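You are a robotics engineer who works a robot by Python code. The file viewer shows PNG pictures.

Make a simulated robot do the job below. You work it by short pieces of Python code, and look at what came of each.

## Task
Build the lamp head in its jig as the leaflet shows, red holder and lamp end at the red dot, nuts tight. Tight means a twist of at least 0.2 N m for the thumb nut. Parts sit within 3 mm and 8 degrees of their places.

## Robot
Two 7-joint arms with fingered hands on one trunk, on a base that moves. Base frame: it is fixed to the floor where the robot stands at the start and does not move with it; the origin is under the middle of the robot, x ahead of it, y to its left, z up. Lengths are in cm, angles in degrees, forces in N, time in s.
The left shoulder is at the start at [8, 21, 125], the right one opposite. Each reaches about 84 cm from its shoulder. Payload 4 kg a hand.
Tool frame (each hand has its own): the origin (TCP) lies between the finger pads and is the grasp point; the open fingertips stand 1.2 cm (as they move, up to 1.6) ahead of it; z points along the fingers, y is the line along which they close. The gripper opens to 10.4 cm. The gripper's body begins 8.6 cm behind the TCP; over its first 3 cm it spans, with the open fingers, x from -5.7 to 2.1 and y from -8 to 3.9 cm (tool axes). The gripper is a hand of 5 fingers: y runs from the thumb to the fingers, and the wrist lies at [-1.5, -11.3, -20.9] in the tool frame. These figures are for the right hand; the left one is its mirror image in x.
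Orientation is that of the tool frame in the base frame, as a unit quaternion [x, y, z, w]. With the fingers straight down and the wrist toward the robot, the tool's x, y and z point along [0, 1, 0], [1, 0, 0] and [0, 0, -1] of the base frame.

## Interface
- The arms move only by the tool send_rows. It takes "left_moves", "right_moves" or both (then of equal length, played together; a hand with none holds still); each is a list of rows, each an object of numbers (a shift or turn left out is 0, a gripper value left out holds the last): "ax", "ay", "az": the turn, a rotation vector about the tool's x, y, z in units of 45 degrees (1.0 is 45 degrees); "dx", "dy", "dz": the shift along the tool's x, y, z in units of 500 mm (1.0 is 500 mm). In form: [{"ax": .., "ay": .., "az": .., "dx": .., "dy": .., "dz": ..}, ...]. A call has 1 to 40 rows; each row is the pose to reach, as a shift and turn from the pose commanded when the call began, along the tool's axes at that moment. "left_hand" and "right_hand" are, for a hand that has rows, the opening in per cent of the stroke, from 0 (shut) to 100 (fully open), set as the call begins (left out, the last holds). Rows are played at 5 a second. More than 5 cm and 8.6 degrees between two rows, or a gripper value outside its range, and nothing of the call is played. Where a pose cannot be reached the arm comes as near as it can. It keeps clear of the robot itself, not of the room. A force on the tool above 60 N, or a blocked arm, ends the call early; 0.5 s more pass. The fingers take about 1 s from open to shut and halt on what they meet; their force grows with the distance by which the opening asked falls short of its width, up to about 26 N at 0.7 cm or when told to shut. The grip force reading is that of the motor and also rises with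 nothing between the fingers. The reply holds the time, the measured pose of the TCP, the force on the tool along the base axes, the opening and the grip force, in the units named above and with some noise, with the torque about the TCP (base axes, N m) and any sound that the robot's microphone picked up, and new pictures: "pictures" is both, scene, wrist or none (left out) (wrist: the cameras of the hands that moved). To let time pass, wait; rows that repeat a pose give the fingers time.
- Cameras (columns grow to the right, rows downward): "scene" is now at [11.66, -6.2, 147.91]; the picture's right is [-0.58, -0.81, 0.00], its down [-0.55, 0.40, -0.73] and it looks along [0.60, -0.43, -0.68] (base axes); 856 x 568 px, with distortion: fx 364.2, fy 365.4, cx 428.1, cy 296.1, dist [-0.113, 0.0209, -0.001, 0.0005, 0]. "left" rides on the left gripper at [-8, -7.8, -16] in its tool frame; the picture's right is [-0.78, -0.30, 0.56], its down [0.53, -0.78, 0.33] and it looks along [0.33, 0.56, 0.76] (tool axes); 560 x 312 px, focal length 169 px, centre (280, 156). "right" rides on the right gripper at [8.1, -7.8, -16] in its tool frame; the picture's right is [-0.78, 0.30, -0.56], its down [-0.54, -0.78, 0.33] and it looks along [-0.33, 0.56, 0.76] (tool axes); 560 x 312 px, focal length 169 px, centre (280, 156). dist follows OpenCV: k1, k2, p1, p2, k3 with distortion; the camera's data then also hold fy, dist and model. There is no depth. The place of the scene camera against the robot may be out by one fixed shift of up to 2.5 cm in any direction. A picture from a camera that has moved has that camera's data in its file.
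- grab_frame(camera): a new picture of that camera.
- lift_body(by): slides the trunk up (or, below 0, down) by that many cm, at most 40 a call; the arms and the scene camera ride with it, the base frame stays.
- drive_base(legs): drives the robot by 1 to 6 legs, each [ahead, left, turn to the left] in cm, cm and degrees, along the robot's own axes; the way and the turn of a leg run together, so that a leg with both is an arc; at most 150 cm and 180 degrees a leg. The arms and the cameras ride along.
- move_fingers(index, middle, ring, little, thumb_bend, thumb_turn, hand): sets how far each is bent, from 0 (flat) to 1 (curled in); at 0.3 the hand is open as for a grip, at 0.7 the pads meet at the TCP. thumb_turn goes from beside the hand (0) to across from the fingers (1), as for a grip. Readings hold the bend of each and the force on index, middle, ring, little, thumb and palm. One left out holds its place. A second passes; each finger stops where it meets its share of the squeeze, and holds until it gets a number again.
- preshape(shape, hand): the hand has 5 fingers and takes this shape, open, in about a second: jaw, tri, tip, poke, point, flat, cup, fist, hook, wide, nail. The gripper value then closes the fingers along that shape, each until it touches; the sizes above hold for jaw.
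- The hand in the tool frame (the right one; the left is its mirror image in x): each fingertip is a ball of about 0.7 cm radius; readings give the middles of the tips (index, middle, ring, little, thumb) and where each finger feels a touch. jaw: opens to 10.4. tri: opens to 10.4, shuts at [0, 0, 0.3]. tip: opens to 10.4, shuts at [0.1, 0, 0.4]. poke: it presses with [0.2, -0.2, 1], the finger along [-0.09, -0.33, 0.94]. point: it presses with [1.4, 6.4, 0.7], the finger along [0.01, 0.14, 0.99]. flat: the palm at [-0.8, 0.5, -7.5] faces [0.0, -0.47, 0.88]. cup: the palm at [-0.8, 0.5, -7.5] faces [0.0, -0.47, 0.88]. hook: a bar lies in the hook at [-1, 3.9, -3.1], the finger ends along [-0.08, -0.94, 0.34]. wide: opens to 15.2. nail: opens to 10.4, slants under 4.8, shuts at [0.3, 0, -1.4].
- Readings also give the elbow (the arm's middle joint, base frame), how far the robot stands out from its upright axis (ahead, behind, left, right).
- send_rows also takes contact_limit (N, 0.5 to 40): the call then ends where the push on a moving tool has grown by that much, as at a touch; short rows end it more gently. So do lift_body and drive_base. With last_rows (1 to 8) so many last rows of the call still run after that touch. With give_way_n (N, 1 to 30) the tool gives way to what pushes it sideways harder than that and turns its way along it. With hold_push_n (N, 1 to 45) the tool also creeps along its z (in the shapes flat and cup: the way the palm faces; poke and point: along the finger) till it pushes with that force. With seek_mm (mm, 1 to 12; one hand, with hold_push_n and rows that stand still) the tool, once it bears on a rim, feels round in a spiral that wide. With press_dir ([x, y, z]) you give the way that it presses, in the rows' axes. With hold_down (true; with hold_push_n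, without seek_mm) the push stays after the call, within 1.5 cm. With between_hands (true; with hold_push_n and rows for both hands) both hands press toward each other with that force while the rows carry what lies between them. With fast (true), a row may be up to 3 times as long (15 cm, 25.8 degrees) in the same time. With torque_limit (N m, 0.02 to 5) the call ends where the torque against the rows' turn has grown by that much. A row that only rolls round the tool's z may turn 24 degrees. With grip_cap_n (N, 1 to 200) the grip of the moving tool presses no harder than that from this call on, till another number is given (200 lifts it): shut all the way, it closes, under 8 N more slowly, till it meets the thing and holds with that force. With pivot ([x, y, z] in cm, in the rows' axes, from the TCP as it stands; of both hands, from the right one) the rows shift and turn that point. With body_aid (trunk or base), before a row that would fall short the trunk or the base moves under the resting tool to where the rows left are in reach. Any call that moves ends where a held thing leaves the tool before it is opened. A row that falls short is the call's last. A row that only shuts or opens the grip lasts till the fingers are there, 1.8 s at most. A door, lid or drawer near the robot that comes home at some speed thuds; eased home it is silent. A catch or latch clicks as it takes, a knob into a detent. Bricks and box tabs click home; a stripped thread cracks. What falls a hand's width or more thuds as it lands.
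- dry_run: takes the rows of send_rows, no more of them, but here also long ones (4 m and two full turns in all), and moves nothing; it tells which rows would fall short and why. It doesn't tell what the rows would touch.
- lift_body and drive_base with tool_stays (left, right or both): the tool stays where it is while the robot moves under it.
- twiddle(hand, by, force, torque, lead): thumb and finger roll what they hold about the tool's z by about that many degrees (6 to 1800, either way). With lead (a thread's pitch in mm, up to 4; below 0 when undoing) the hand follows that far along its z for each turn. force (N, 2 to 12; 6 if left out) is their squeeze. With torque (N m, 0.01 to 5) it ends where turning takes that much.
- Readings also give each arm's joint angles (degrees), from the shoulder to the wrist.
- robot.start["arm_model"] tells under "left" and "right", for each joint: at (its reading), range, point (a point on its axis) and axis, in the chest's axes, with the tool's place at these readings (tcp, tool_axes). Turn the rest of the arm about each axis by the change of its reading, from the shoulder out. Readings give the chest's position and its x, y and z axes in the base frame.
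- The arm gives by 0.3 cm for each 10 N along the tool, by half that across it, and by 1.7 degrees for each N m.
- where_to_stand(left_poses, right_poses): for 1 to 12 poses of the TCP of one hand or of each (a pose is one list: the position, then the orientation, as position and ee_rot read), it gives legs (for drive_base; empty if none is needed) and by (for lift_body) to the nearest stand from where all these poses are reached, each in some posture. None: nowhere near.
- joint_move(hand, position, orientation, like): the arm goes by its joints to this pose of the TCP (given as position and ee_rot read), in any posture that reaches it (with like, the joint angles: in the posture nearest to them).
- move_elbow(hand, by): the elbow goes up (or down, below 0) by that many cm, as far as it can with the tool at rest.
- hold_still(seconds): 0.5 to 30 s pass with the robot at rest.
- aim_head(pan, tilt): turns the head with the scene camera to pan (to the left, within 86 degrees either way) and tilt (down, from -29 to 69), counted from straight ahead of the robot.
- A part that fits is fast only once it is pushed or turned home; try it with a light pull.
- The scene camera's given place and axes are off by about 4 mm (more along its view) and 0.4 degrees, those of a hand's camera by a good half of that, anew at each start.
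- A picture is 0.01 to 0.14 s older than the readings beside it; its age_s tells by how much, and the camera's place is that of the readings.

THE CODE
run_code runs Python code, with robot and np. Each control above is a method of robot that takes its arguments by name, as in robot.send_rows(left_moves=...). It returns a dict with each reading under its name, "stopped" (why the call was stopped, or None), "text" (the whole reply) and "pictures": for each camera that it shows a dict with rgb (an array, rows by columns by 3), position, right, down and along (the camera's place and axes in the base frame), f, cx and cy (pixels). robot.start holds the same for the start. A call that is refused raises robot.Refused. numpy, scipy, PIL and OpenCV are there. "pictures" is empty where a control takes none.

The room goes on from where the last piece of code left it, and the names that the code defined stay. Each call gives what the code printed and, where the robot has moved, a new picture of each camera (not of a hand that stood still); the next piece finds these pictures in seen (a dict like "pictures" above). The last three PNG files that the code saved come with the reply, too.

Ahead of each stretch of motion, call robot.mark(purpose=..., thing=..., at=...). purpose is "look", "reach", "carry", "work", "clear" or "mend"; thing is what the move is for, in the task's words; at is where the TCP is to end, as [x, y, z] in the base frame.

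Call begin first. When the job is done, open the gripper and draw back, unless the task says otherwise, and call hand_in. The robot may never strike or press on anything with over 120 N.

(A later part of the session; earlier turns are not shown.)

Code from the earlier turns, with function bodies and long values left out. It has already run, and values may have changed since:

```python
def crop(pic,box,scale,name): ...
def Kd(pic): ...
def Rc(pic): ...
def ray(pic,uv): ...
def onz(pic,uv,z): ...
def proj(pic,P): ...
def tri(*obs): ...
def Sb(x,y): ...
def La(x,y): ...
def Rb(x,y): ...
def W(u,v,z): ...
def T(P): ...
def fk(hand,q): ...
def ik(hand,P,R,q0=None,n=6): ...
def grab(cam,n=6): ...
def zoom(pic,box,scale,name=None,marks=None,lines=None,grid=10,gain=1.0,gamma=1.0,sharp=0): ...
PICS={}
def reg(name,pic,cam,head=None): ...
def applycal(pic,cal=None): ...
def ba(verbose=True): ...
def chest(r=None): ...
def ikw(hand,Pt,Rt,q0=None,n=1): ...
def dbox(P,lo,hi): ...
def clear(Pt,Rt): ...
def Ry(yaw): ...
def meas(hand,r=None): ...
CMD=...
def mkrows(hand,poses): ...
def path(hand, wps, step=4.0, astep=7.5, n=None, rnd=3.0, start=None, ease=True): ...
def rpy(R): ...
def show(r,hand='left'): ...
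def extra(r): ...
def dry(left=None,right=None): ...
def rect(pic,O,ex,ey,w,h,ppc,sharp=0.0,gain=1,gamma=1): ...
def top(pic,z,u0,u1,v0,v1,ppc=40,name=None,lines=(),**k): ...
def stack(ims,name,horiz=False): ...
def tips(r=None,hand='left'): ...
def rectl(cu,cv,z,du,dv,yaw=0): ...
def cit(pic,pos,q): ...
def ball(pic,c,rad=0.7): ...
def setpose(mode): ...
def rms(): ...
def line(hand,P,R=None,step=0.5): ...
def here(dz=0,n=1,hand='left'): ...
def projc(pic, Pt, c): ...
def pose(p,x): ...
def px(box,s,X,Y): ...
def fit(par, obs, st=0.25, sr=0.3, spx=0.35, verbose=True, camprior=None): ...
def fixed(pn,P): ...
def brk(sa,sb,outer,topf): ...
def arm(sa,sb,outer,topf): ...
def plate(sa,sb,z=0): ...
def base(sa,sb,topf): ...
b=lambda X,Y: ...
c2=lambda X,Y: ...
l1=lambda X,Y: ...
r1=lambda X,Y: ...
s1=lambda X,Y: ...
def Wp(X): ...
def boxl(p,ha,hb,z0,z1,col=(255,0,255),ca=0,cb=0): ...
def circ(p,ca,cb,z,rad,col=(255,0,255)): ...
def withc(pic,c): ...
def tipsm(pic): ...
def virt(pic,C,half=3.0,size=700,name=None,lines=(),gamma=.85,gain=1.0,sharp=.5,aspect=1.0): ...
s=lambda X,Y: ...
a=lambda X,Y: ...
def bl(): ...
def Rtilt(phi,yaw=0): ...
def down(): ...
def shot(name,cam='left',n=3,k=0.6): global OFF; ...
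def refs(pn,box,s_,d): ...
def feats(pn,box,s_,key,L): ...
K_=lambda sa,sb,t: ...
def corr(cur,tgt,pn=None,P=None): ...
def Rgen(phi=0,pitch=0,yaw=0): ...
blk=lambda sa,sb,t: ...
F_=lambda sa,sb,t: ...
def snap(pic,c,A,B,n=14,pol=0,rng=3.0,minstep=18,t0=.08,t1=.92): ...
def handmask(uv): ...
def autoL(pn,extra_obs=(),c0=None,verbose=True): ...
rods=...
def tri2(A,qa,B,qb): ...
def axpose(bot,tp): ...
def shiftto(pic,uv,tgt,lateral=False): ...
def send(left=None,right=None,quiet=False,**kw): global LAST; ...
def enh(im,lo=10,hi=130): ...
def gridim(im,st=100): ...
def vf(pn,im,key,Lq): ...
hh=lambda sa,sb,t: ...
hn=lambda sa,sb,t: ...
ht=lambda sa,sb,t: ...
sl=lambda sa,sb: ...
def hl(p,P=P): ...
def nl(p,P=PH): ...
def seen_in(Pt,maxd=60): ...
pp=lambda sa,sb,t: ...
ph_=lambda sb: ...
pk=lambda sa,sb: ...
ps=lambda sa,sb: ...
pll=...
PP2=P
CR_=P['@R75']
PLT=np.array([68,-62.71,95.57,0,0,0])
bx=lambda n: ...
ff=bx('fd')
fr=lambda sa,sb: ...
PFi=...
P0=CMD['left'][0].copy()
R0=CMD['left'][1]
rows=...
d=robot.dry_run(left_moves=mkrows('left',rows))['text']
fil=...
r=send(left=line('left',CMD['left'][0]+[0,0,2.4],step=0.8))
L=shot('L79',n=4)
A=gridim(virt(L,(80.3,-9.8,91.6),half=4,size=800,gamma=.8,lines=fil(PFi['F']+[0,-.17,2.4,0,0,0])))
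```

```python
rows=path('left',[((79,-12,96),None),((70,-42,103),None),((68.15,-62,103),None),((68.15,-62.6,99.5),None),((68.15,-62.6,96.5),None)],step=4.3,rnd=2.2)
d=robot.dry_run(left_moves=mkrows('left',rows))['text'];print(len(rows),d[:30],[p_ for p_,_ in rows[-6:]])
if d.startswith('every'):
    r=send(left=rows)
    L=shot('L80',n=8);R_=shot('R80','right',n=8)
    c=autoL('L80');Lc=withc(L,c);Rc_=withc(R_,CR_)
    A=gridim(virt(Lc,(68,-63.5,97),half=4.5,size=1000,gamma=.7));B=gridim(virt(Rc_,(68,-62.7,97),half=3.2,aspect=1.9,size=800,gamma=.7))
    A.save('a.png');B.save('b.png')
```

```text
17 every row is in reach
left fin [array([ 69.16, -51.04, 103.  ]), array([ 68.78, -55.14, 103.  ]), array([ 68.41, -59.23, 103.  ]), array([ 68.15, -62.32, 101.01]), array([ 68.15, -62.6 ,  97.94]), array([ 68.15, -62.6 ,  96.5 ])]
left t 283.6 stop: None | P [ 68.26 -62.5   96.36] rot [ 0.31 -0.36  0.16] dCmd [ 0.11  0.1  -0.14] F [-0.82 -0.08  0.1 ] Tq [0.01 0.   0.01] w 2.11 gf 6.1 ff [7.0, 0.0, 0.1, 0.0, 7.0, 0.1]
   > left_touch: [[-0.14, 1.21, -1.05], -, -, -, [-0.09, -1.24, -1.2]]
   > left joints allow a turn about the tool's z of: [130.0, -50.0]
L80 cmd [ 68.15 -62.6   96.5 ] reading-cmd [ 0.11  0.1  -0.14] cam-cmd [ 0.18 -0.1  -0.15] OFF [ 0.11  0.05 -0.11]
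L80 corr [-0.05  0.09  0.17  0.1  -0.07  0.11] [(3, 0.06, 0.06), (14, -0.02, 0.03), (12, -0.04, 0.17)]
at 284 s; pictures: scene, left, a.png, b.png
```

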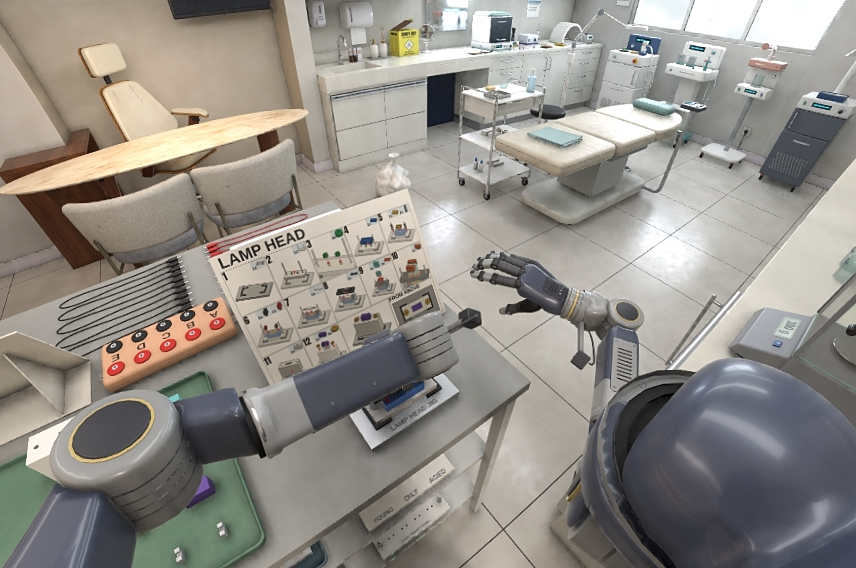

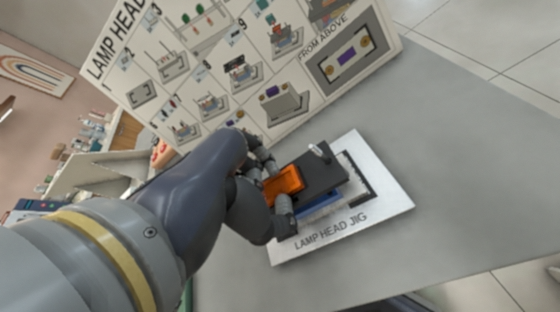

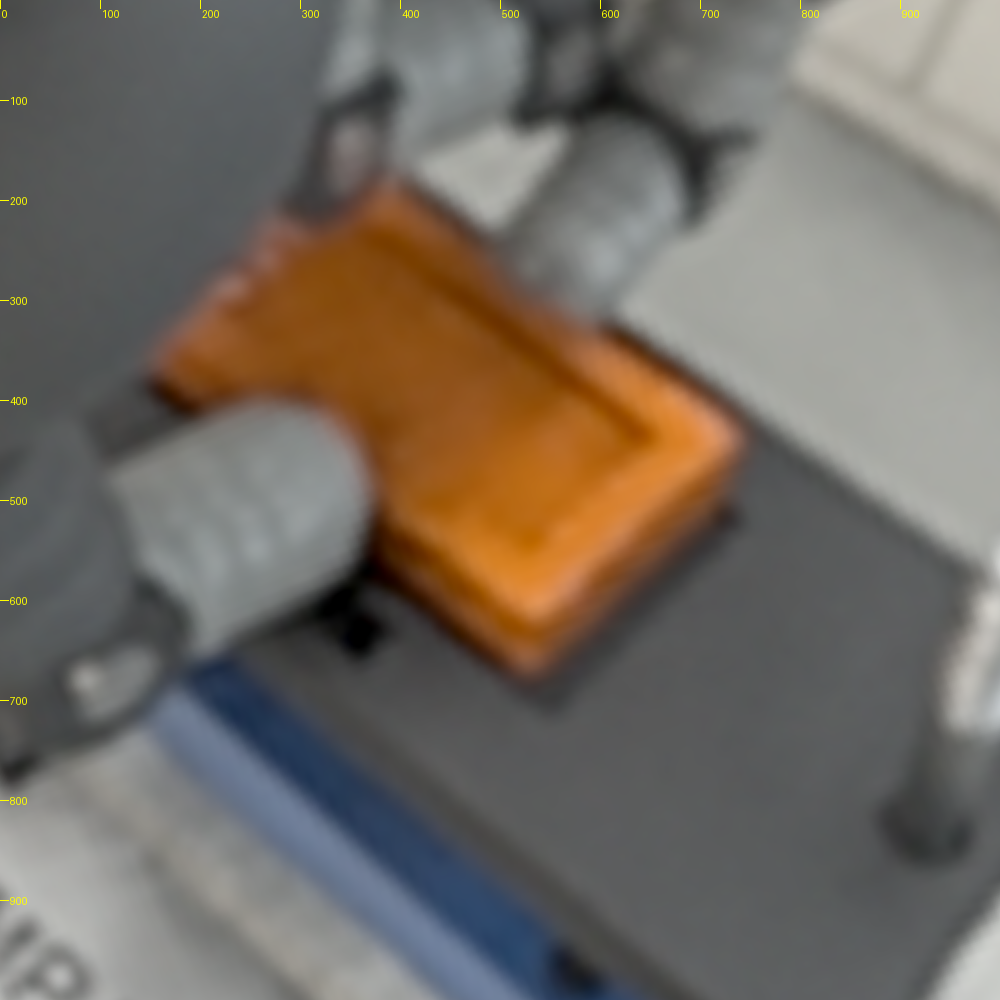

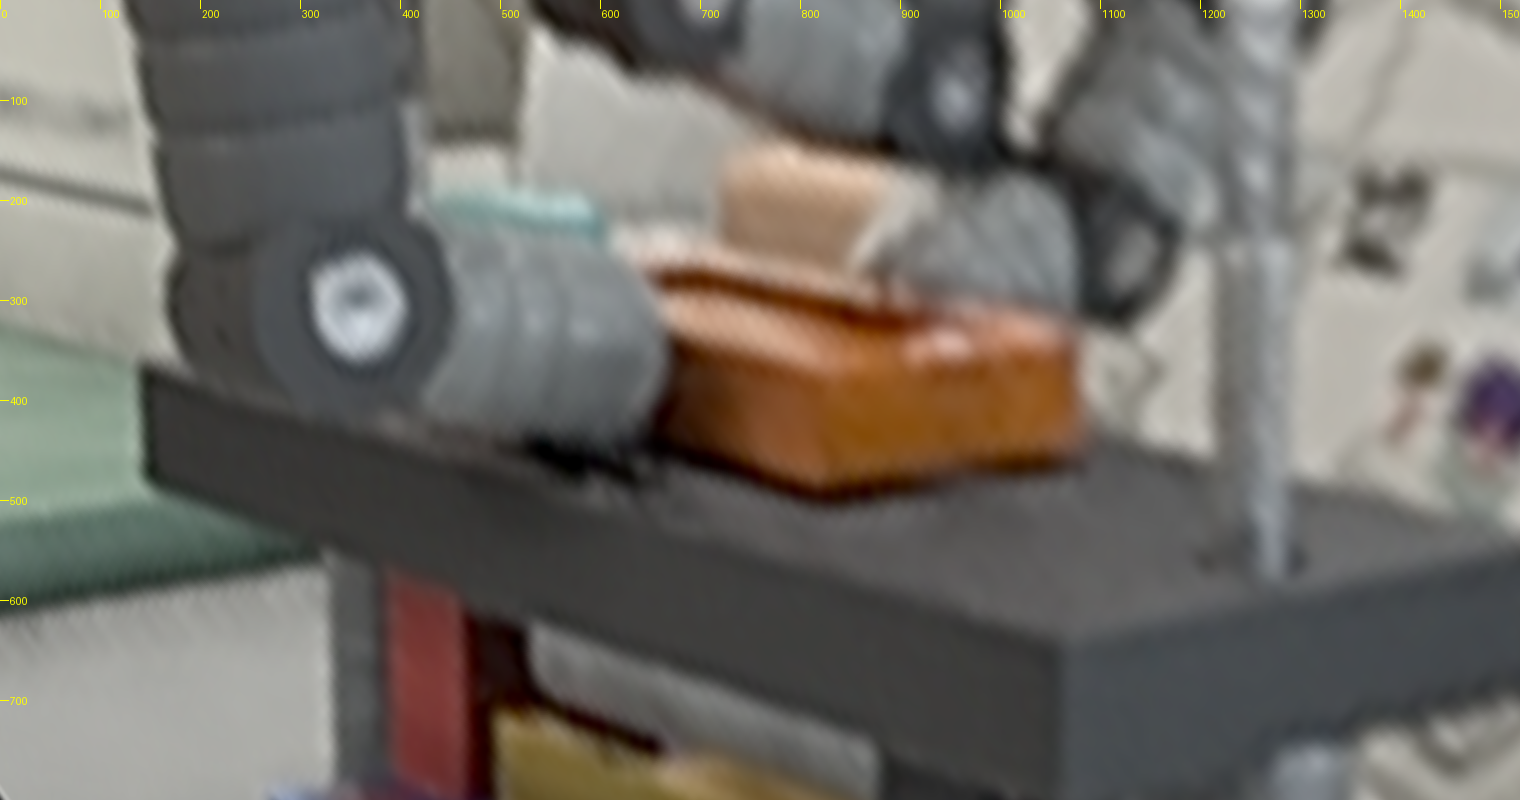

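```python
A2=gridim(virt(Lc,(68,-66.5,96.5),half=4.2,size=900,gamma=.7));B2=gridim(virt(Rc_,(68,-63.5,96.5),half=3.5,aspect=2,size=700,gamma=.7))
A2.save('a.png');B2.save('b.png')
```

```text
at 284 s; pictures: a.png, b.png
```

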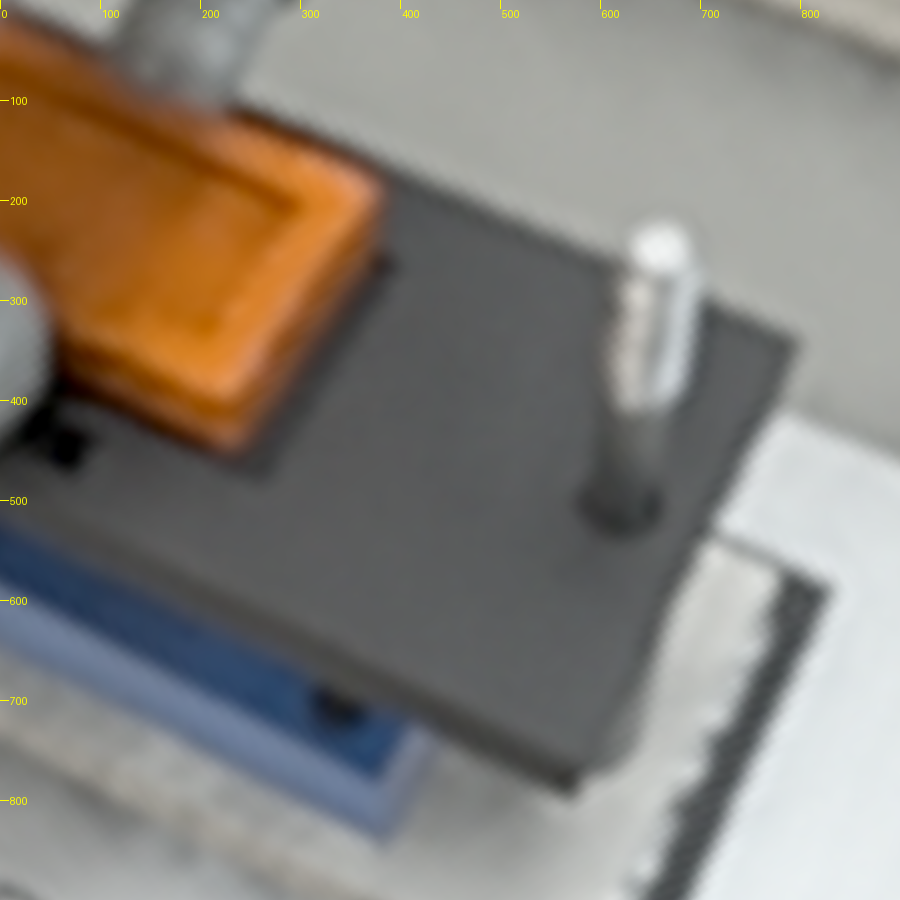

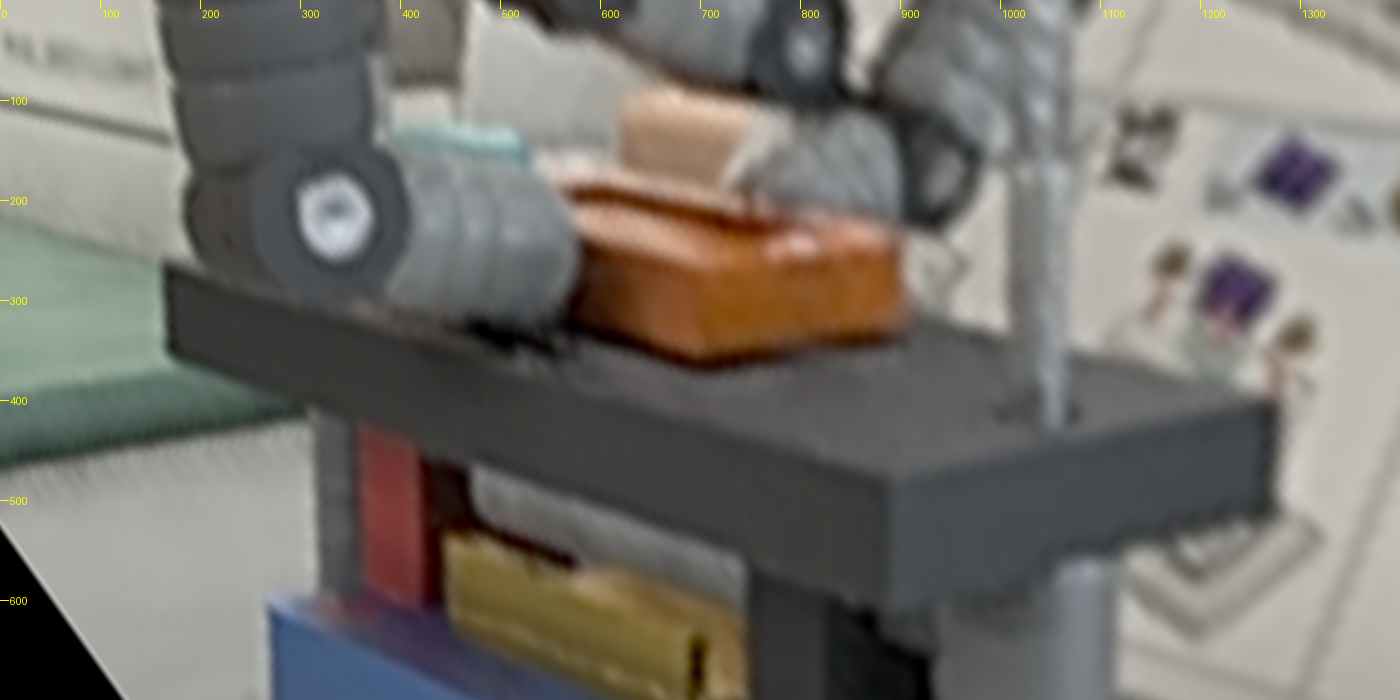

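```python
oP=vf('L80',A2,'PL',[(pp(1,-1,1),(803,338)),(pp(-1,-1,1),(585,772)),(pp(-1,-1,0),(572,803)),(ph_(-1),(620,503)),((pp(1,1,1),pp(1,-1,1)),[(240,100),(560,240)]),((pp(-1,1,0),pp(-1,-1,0)),[(20,530),(300,672)]),(pk(1,-1),(402,262)),(pk(-1,-1),(262,487))])
oP+=vf('R80',B2,'PL',[(pp(-1,1,1),(163,262)),(pp(-1,1,0),(165,352)),(pp(-1,-1,1),(890,485)),(pp(-1,-1,0),(888,615)),(pp(1,-1,1),(1279,398)),(pp(1,-1,0),(1277,513))])
oF=vf('L80',A,'F',[(ff(1,-1,1),(752,432)),(ff(-1,-1,1),(535,628)),(ff(-1,-1,0),(533,685)),(ff(-1,1,1),(138,358)),(fr(1,-1),(660,432)),(fr(-1,-1),(525,555)),((ff(1,1,1),ff(1,-1,1)),[(400,180),(480,238),(640,342)])])
oF+=vf('R80',B,'F',[(ff(-1,-1,1),(828,372)),(ff(-1,-1,0),(822,495)),(ff(1,-1,1),(1082,325)),(ff(1,-1,0),(1085,452)),((ff(-1,1,0),ff(-1,-1,0)),[(680,445)]),((ff(1,1,1),ff(1,-1,1)),[(700,243),(830,272)]),((ff(-1,1,1),ff(-1,-1,1)),[(690,328)])])
PF={k:(PP2[k],.02) for k in('pa','pb','ph','hb5','ka','kb')}
P=fit({**PF,'fd':([1.32,2.47,.8],.04),'fr':([.84,2.03],.03),'PL':([68.03,-62.68,95.6,0,0,0],[.15,.15,.1,.3,.5,1]),'F':([68,-62.7,97.2,0,0,0],[.5,.5,.5,8,8,8])},oP+oF,camprior={'L80':(c,np.array([.04]*3+[.05]*3)),'R80':(CR_,np.array([.1]*3+[.05]*3))})
Lc=fixed('L80',P);Rc_=fixed('R80',P)
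stack([virt(x,(68,-62.7,97),half=4,size=800,gamma=.7,lines=[(l,(0,255,0)) for l,_ in pll(P['PL'],P)]+fil(P['F'],P)) for x in(Lc,Rc_)],'a.png',True)
```

```text
pa 2.38 +- 0.01
pb 6.26 +- 0.02
ph 1.04 +- 0.02
hb5 5.49 +- 0.02
ka 1.37 +- 0.02
kb 2.52 +- 0.02
fd [1.37 2.44 0.9 ] +- [0.02 0.03 0.03]
fr [0.86 1.96] +- [0.02 0.03]
PL [ 68.11 -62.68  95.67   0.37  -0.37   0.09] +- [0.05 0.05 0.07 0.17 0.34 0.17]
F [ 68.16 -62.47  96.96   1.53   0.11   1.65] +- [0.06 0.06 0.07 0.64 0.8  0.64]
@L80 [-0.04  0.1   0.14  0.1  -0.06  0.11] +- [0.04 0.04 0.04 0.05 0.05 0.05]
@R80 [ 0.    0.02 -0.13 -0.25 -0.38 -0.11] +- [0.06 0.07 0.06 0.05 0.05 0.05]
res [('L80', 0.2), ('L80', 0.4), ('L80', 0.2), ('L80', 0.2), ('L80', 0.2), ('L80', 0.3), ('L80', 0.3), ('L80', 0.1), ('R80', 0.2), ('R80', 0.1), ('R80', 0.1), ('R80', 0.5), ('R80', 0.3), ('R80', 0.0), ('L80', 0.7), ('L80', 0.2), ('L80', 0.2), ('L80', 2.6), ('L80', 0.1), ('L80', 0.6), ('L80', 0.7), ('R80', 0.4), ('R80', 0.3), ('R80', 0.7), ('R80', 0.5), ('R80', 0.2), ('R80', 0.1), ('R80', 0.5)]
at 284 s; pictures: a.png
```

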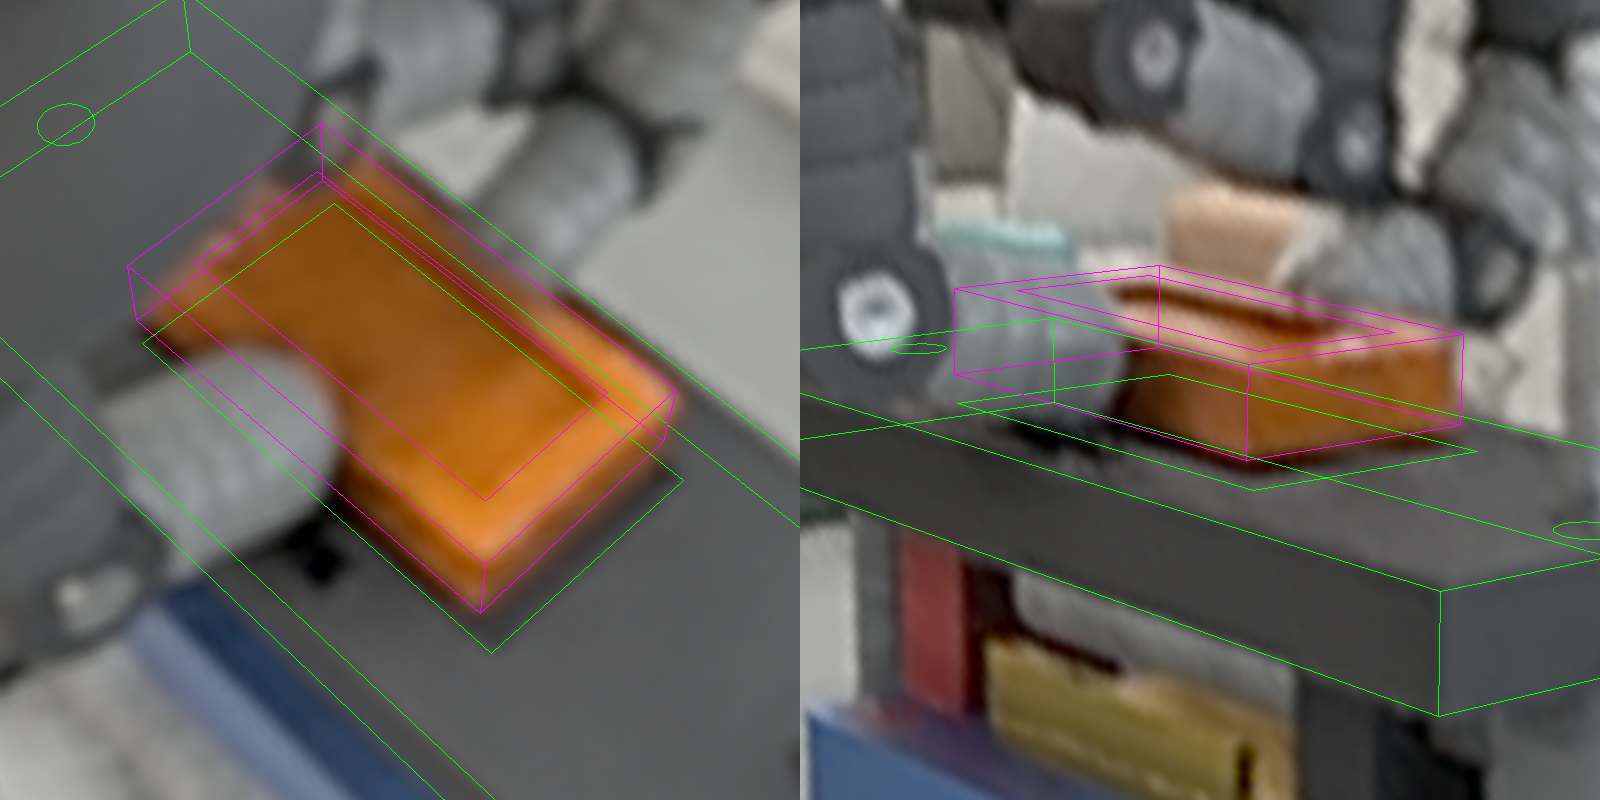

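```python
oF=vf('L80',A,'F',[(ff(1,-1,1),(752,432)),(ff(-1,-1,1),(535,628)),(ff(-1,-1,0),(533,685)),((ff(-1,1,0),ff(-1,-1,0)),[(165,398),(385,560)]),(fr(1,-1),(660,432)),(fr(-1,-1),(525,555)),((fr(1,1),fr(1,-1)),[(375,222),(560,358)]),((ff(1,1,1),ff(1,-1,1)),[(400,180),(480,238),(640,342)])])
oF+=vf('R80',B,'F',[(ff(-1,-1,1),(828,372)),(ff(-1,-1,0),(822,495)),(ff(1,-1,1),(1082,325)),(ff(1,-1,0),(1085,452)),((ff(-1,1,0),ff(-1,-1,0)),[(680,445)]),((ff(1,1,1),ff(1,-1,1)),[(700,243),(830,272)]),((ff(-1,1,1),ff(-1,-1,1)),[(690,328)])])
P=fit({**PF,'fd':([1.32,2.47,.8],[.04,.01,.05]),'fr':([.84,2.02],.015),'PL':([68.03,-62.68,95.6,0,0,0],[.15,.15,.1,.3,.5,1]),'F':([68,-62.7,97.2,0,0,0],[.5,.5,.5,8,8,8])},oP+oF,camprior={'L80':(c,np.array([.04]*3+[.05]*3)),'R80':(CR_,np.array([.1]*3+[.05]*3))})
Lc=fixed('L80',P);Rc_=fixed('R80',P)
stack([virt(x,(68,-62.7,97),half=4,size=800,gamma=.7,lines=[(l,(0,255,0)) for l,_ in pll(P['PL'],P)]+fil(P['F'],P)) for x in(Lc,Rc_)],'a.png',True)
```

```text
pa 2.38 +- 0.01
pb 6.26 +- 0.02
ph 1.04 +- 0.02
hb5 5.49 +- 0.02
ka 1.36 +- 0.02
kb 2.52 +- 0.02
fd [1.35 2.48 0.93] +- [0.02 0.01 0.03]
fr [0.85 2.01] +- [0.01 0.02]
PL [ 68.08 -62.69  95.72   0.36  -0.34   0.07] +- [0.05 0.05 0.07 0.16 0.34 0.17]
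F [ 68.15 -62.44  97.     1.83   0.51   1.  ] +- [0.06 0.06 0.08 0.65 0.73 0.59]
@L80 [-0.04  0.1   0.13  0.09 -0.06  0.11] +- [0.04 0.04 0.04 0.05 0.05 0.05]
@R80 [-0.    0.03 -0.09 -0.24 -0.38 -0.11] +- [0.06 0.07 0.07 0.05 0.05 0.05]
res [('L80', 0.2), ('L80', 0.4), ('L80', 0.2), ('L80', 0.2), ('L80', 0.3), ('L80', 0.3), ('L80', 0.2), ('L80', 0.2), ('R80', 0.2), ('R80', 0.1), ('R80', 0.1), ('R80', 0.4), ('R80', 0.3), ('R80', 0.1), ('L80', 0.7), ('L80', 0.2), ('L80', 0.3), ('L80', 0.5), ('L80', 0.2), ('L80', 0.6), ('L80', 0.1), ('L80', 0.6), ('R80', 0.4), ('R80', 0.3), ('R80', 0.7), ('R80', 0.3), ('R80', 0.2), ('R80', 0.2), ('R80', 0.3)]
at 284 s; pictures: a.png
```

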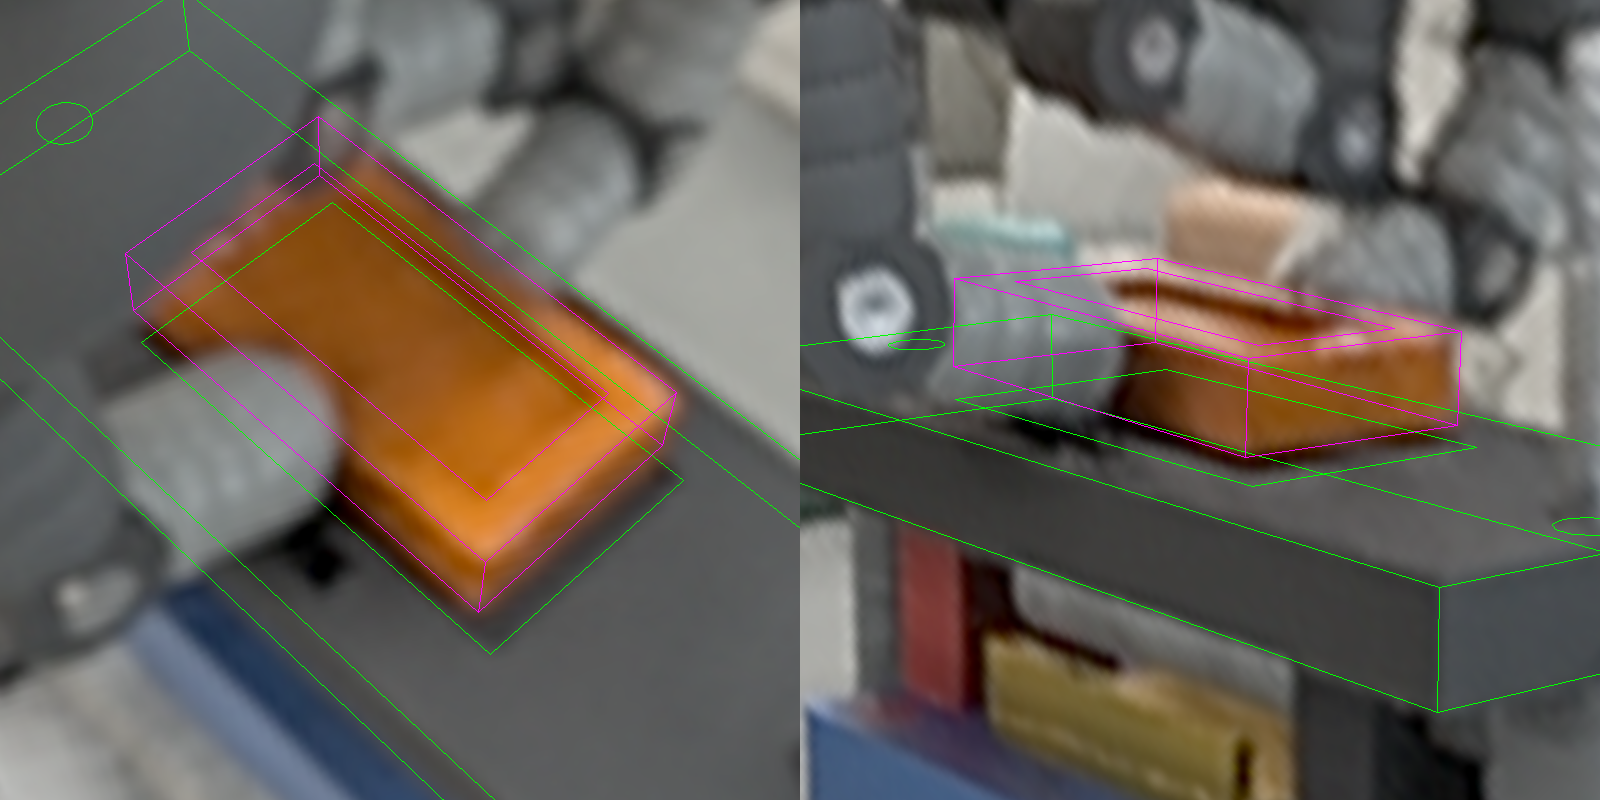

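```python
PQ=P;CR_=P['@R80']
tg=np.r_[P['PL'][0],P['PL'][1]+0.04,P['F'][2],0.6,0.2,0.15]
Pn,Rn=corr(P['F'],tg,'L80',P);print(Pn,rpy(Rn))
rows=[(Pn+[0,0,-dz],Rn) for dz in(0.0,0.15,0.35,0.55,0.75,0.95)]
r=send(left=rows,contact_limit=2.5)
print('descended',Pn[2]-CMD['left'][0][2])
L=shot('L81',n=8);R_=shot('R81','right',n=8)
c=autoL('L81');Lc=withc(L,c);Rc_=withc(R_,CR_)
FT=PQ['PL']+[0,0,0.78,0,0,0]
stack([virt(x,(68,-62.7,97),half=4,size=800,gamma=.7,lines=[(l,(0,255,0)) for l,_ in pll(PQ['PL'],PQ)]) for x in(Lc,Rc_)],'a.png',True)
```

```text
[ 68.08 -62.82  96.5 ] [-1.23 -0.31 -0.85]
left t 285.0 stop: stopped in row 4 (left hand): the force on the tool changed by as much as was asked; the commanded pose now lies on the row's line, as far along as the tool got | P [ 68.3  -62.76  96.21] rot [-1.09 -0.35 -0.76] dCmd [ 0.22  0.06 -0.11] F [-0.56 -0.2   0.2 ] Tq [-0.04 -0.03  0.  ] w 2.18 gf 5.9 ff [6.9, 0.0, 0.1, 0.0, 6.7, 0.0]
   > left_touch: [[-0.14, 1.27, -1.09], -, -, -, [-0.06, -1.33, -1.26]]
   > left joints allow a turn about the tool's z of: [130.0, -50.0]
   > stopped in row 4 (left hand): the force on the tool changed by as much as was asked; the commanded pose now lies on the row's line, as far along as the tool got
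descended 0.17898637128493533
L81 cmd [ 68.08 -62.82  96.32] reading-cmd [ 0.22  0.06 -0.11] cam-cmd [ 0.11  0.   -0.04] OFF [ 0.14  0.04 -0.09]
L81 corr [-0.08  0.07  0.15  0.09 -0.05  0.07] [(3, 0.03, 0.03), (14, -0.02, 0.03), (12, 0.02, 0.09)]
at 285 s; pictures: scene, a.png
```

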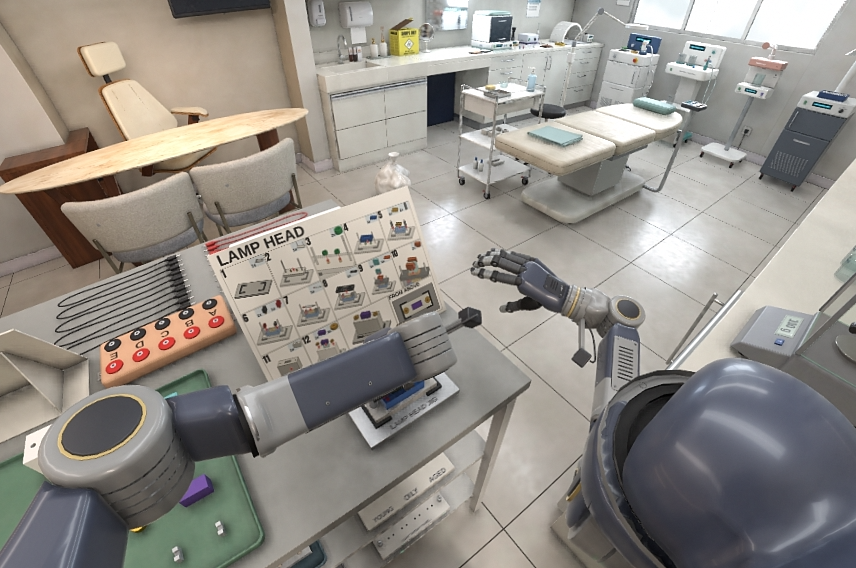

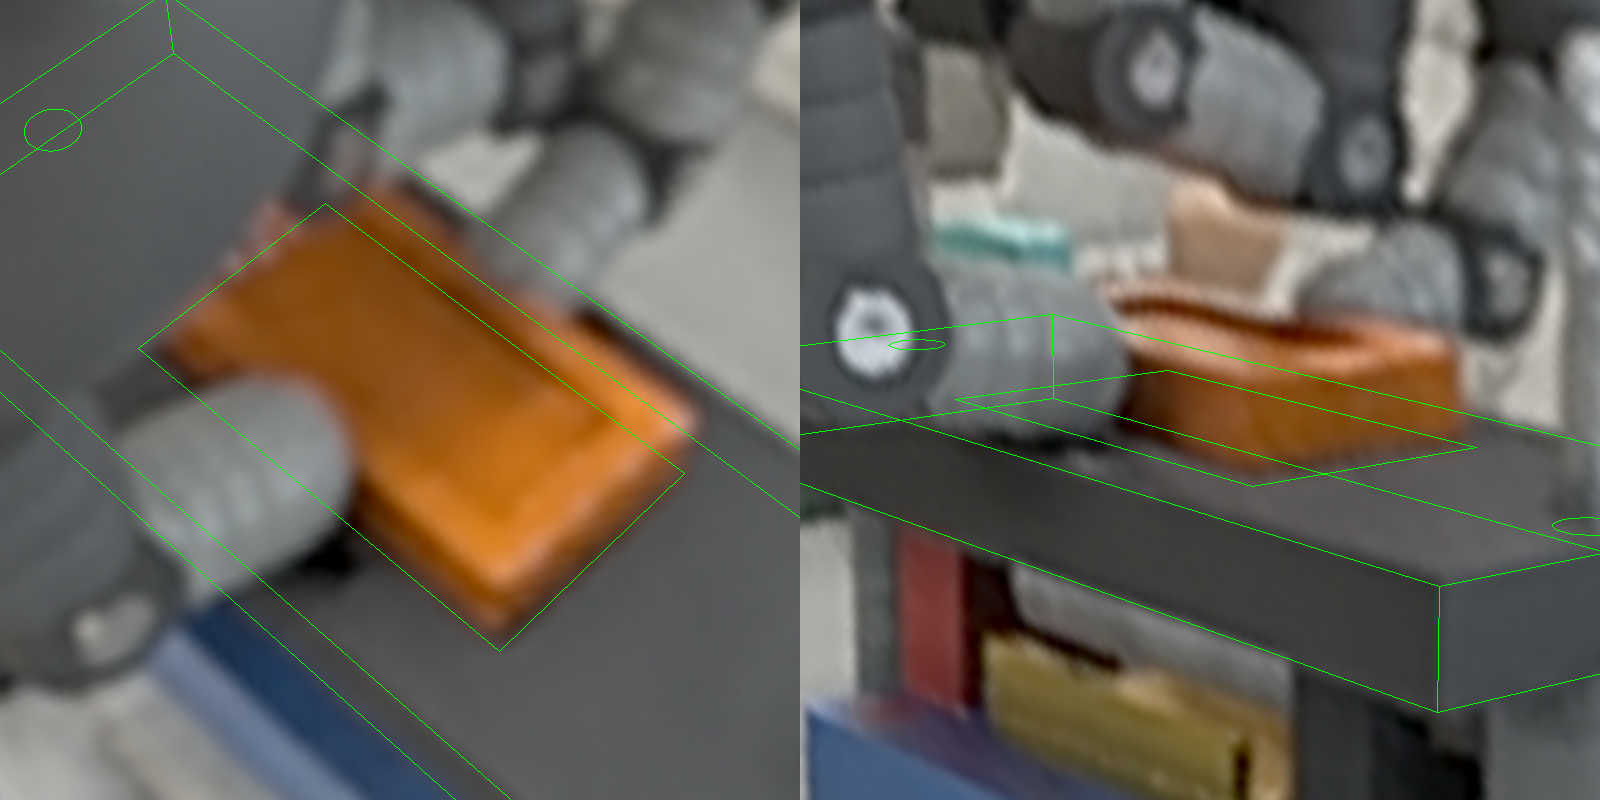

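```python
R_=shot('R81','right',n=12);Rc_=withc(R_,CR_)
B=gridim(enh(virt(Rc_,(68,-62.7,97),half=2.2,aspect=2.2,size=700,gamma=1),10,170));B.save('a.png')
A=gridim(enh(virt(Lc,(68,-63.7,97),half=3.2,size=1000,gamma=1),10,170));A.save('b.png');print(tipsm(L)+c[:3])
Bo=gridim(enh(virt(withc(PICS['R77'],CR_),(68,-62.7,97),half=2.2,aspect=2.2,size=700,gamma=1),10,170));Bo.save('c.png')
```

```text
[[ 69.89 -63.03  97.84]
 [ 67.97 -61.65 102.26]
 [ 67.73 -60.02 102.9 ]
 [ 67.58 -58.87 103.44]
 [ 66.19 -62.85  97.88]]
at 285 s; pictures: a.png, b.png, c.png
```

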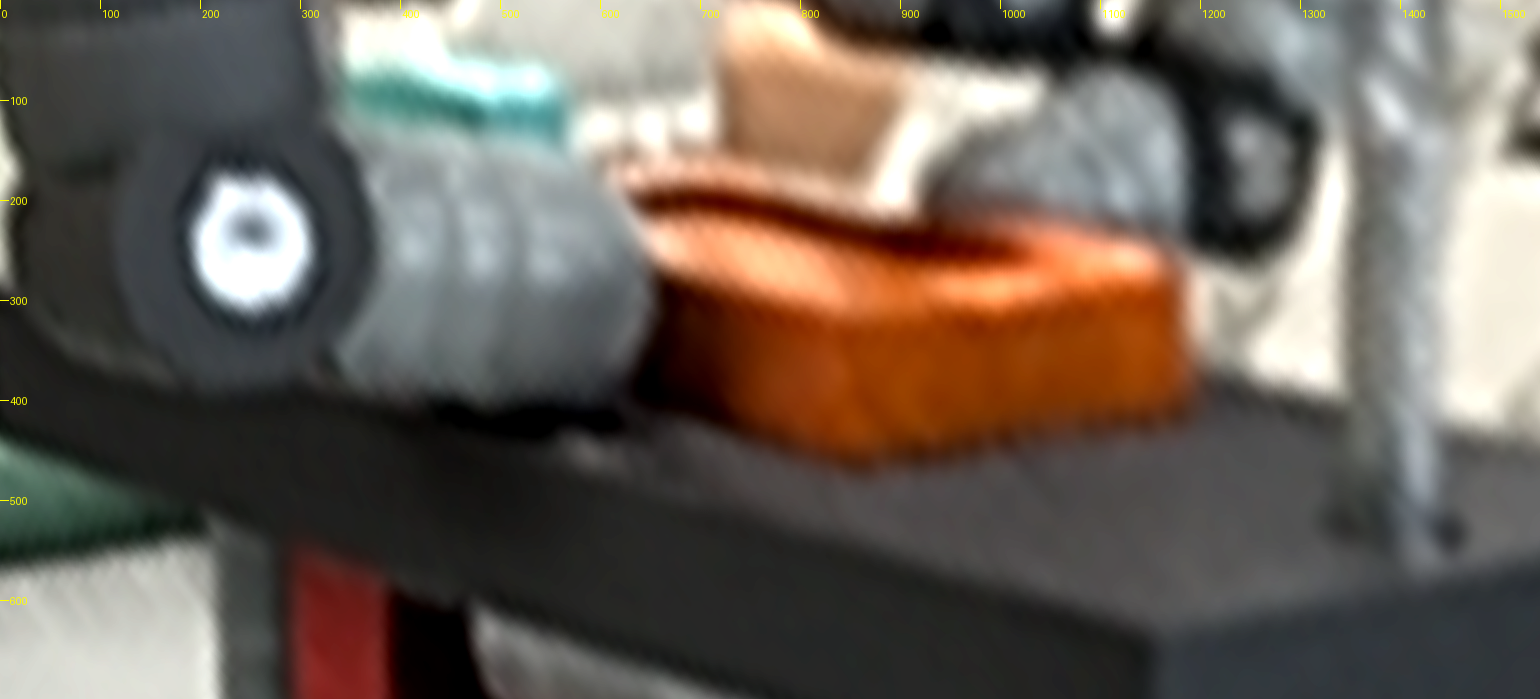

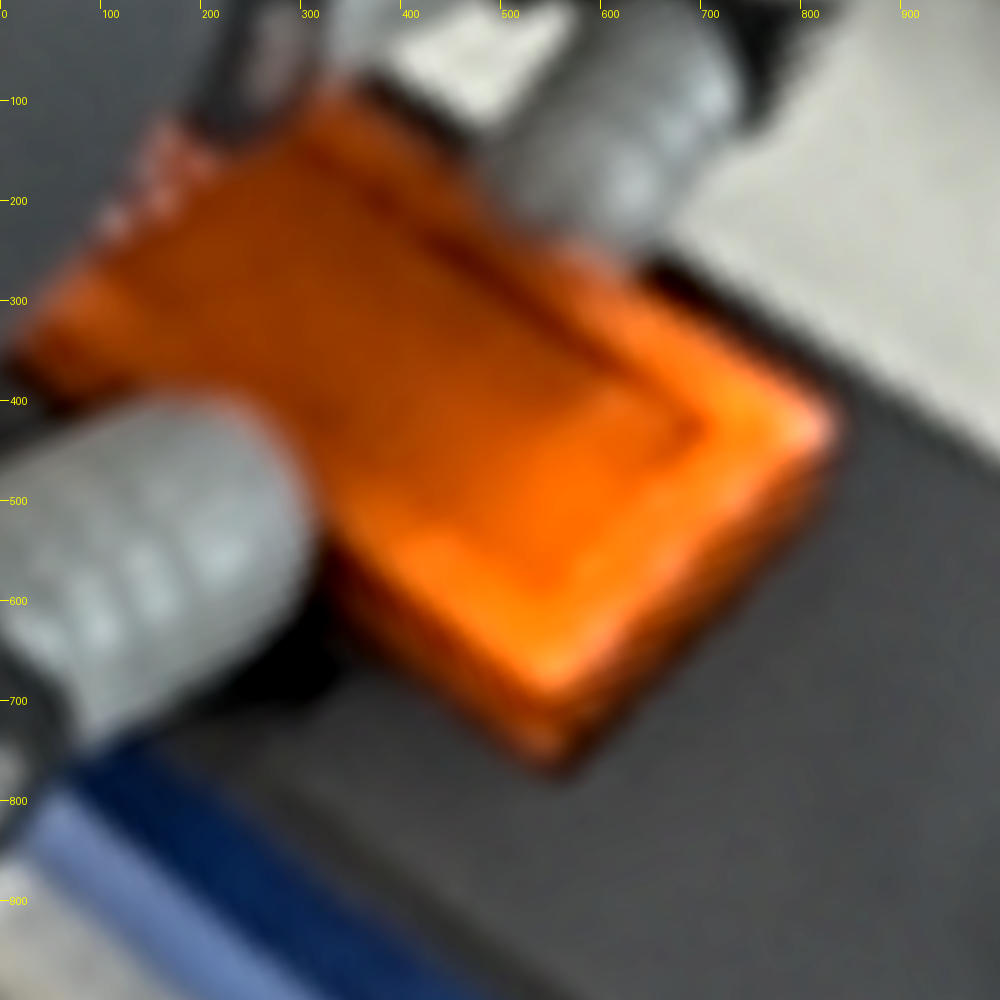

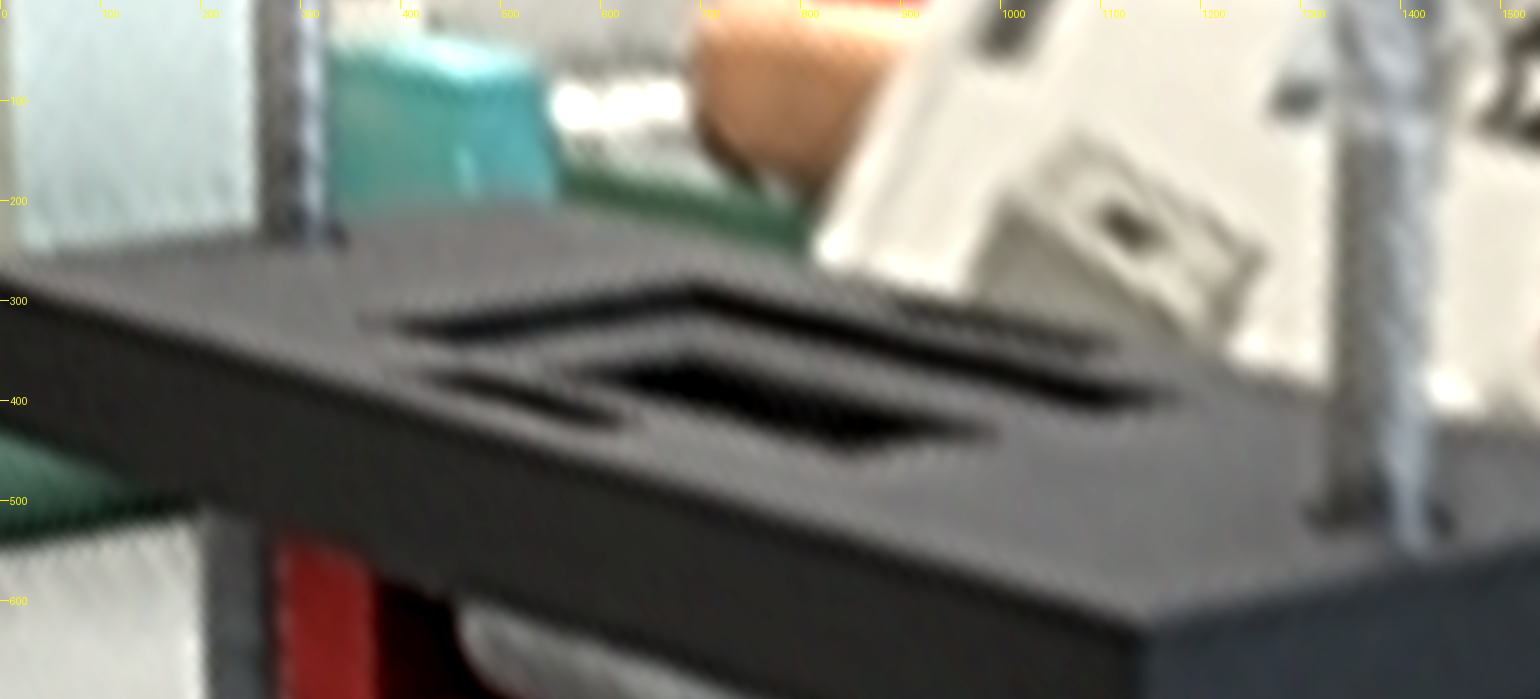

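```python
L=shot('L81',n=12);c=autoL('L81');Lc=withc(L,c)
A3=gridim(top(Lc,97.6,64.5,71.5,-69.8,-59,100,gamma=.8));A3.save('a.png')
A4=gridim(top(withc(PICS['L76'],autoL('L76')),96.76,64.5,71.5,-69.8,-59,100,gamma=.6));A5=gridim(top(Lc,96.76,64.5,71.5,-69.8,-59,100,gamma=.6));stack([A4,A5],'b.png')
```

```text
L81 cmd [ 68.08 -62.82  96.32] reading-cmd [ 0.22  0.06 -0.11] cam-cmd [ 0.11  0.   -0.04] OFF [ 0.16  0.04 -0.08]
L81 corr [-0.09  0.08  0.15  0.09 -0.05  0.08] [(3, -0.01, 0.01), (14, 0.01, 0.02), (12, 0.02, 0.09)]
L76 corr [-0.04  0.06  0.14  0.07 -0.07  0.22] [(4, 0.04, 0.05), (14, -0.01, 0.01), (11, -0.08, 0.18)]
at 285 s; pictures: a.png, b.png
```

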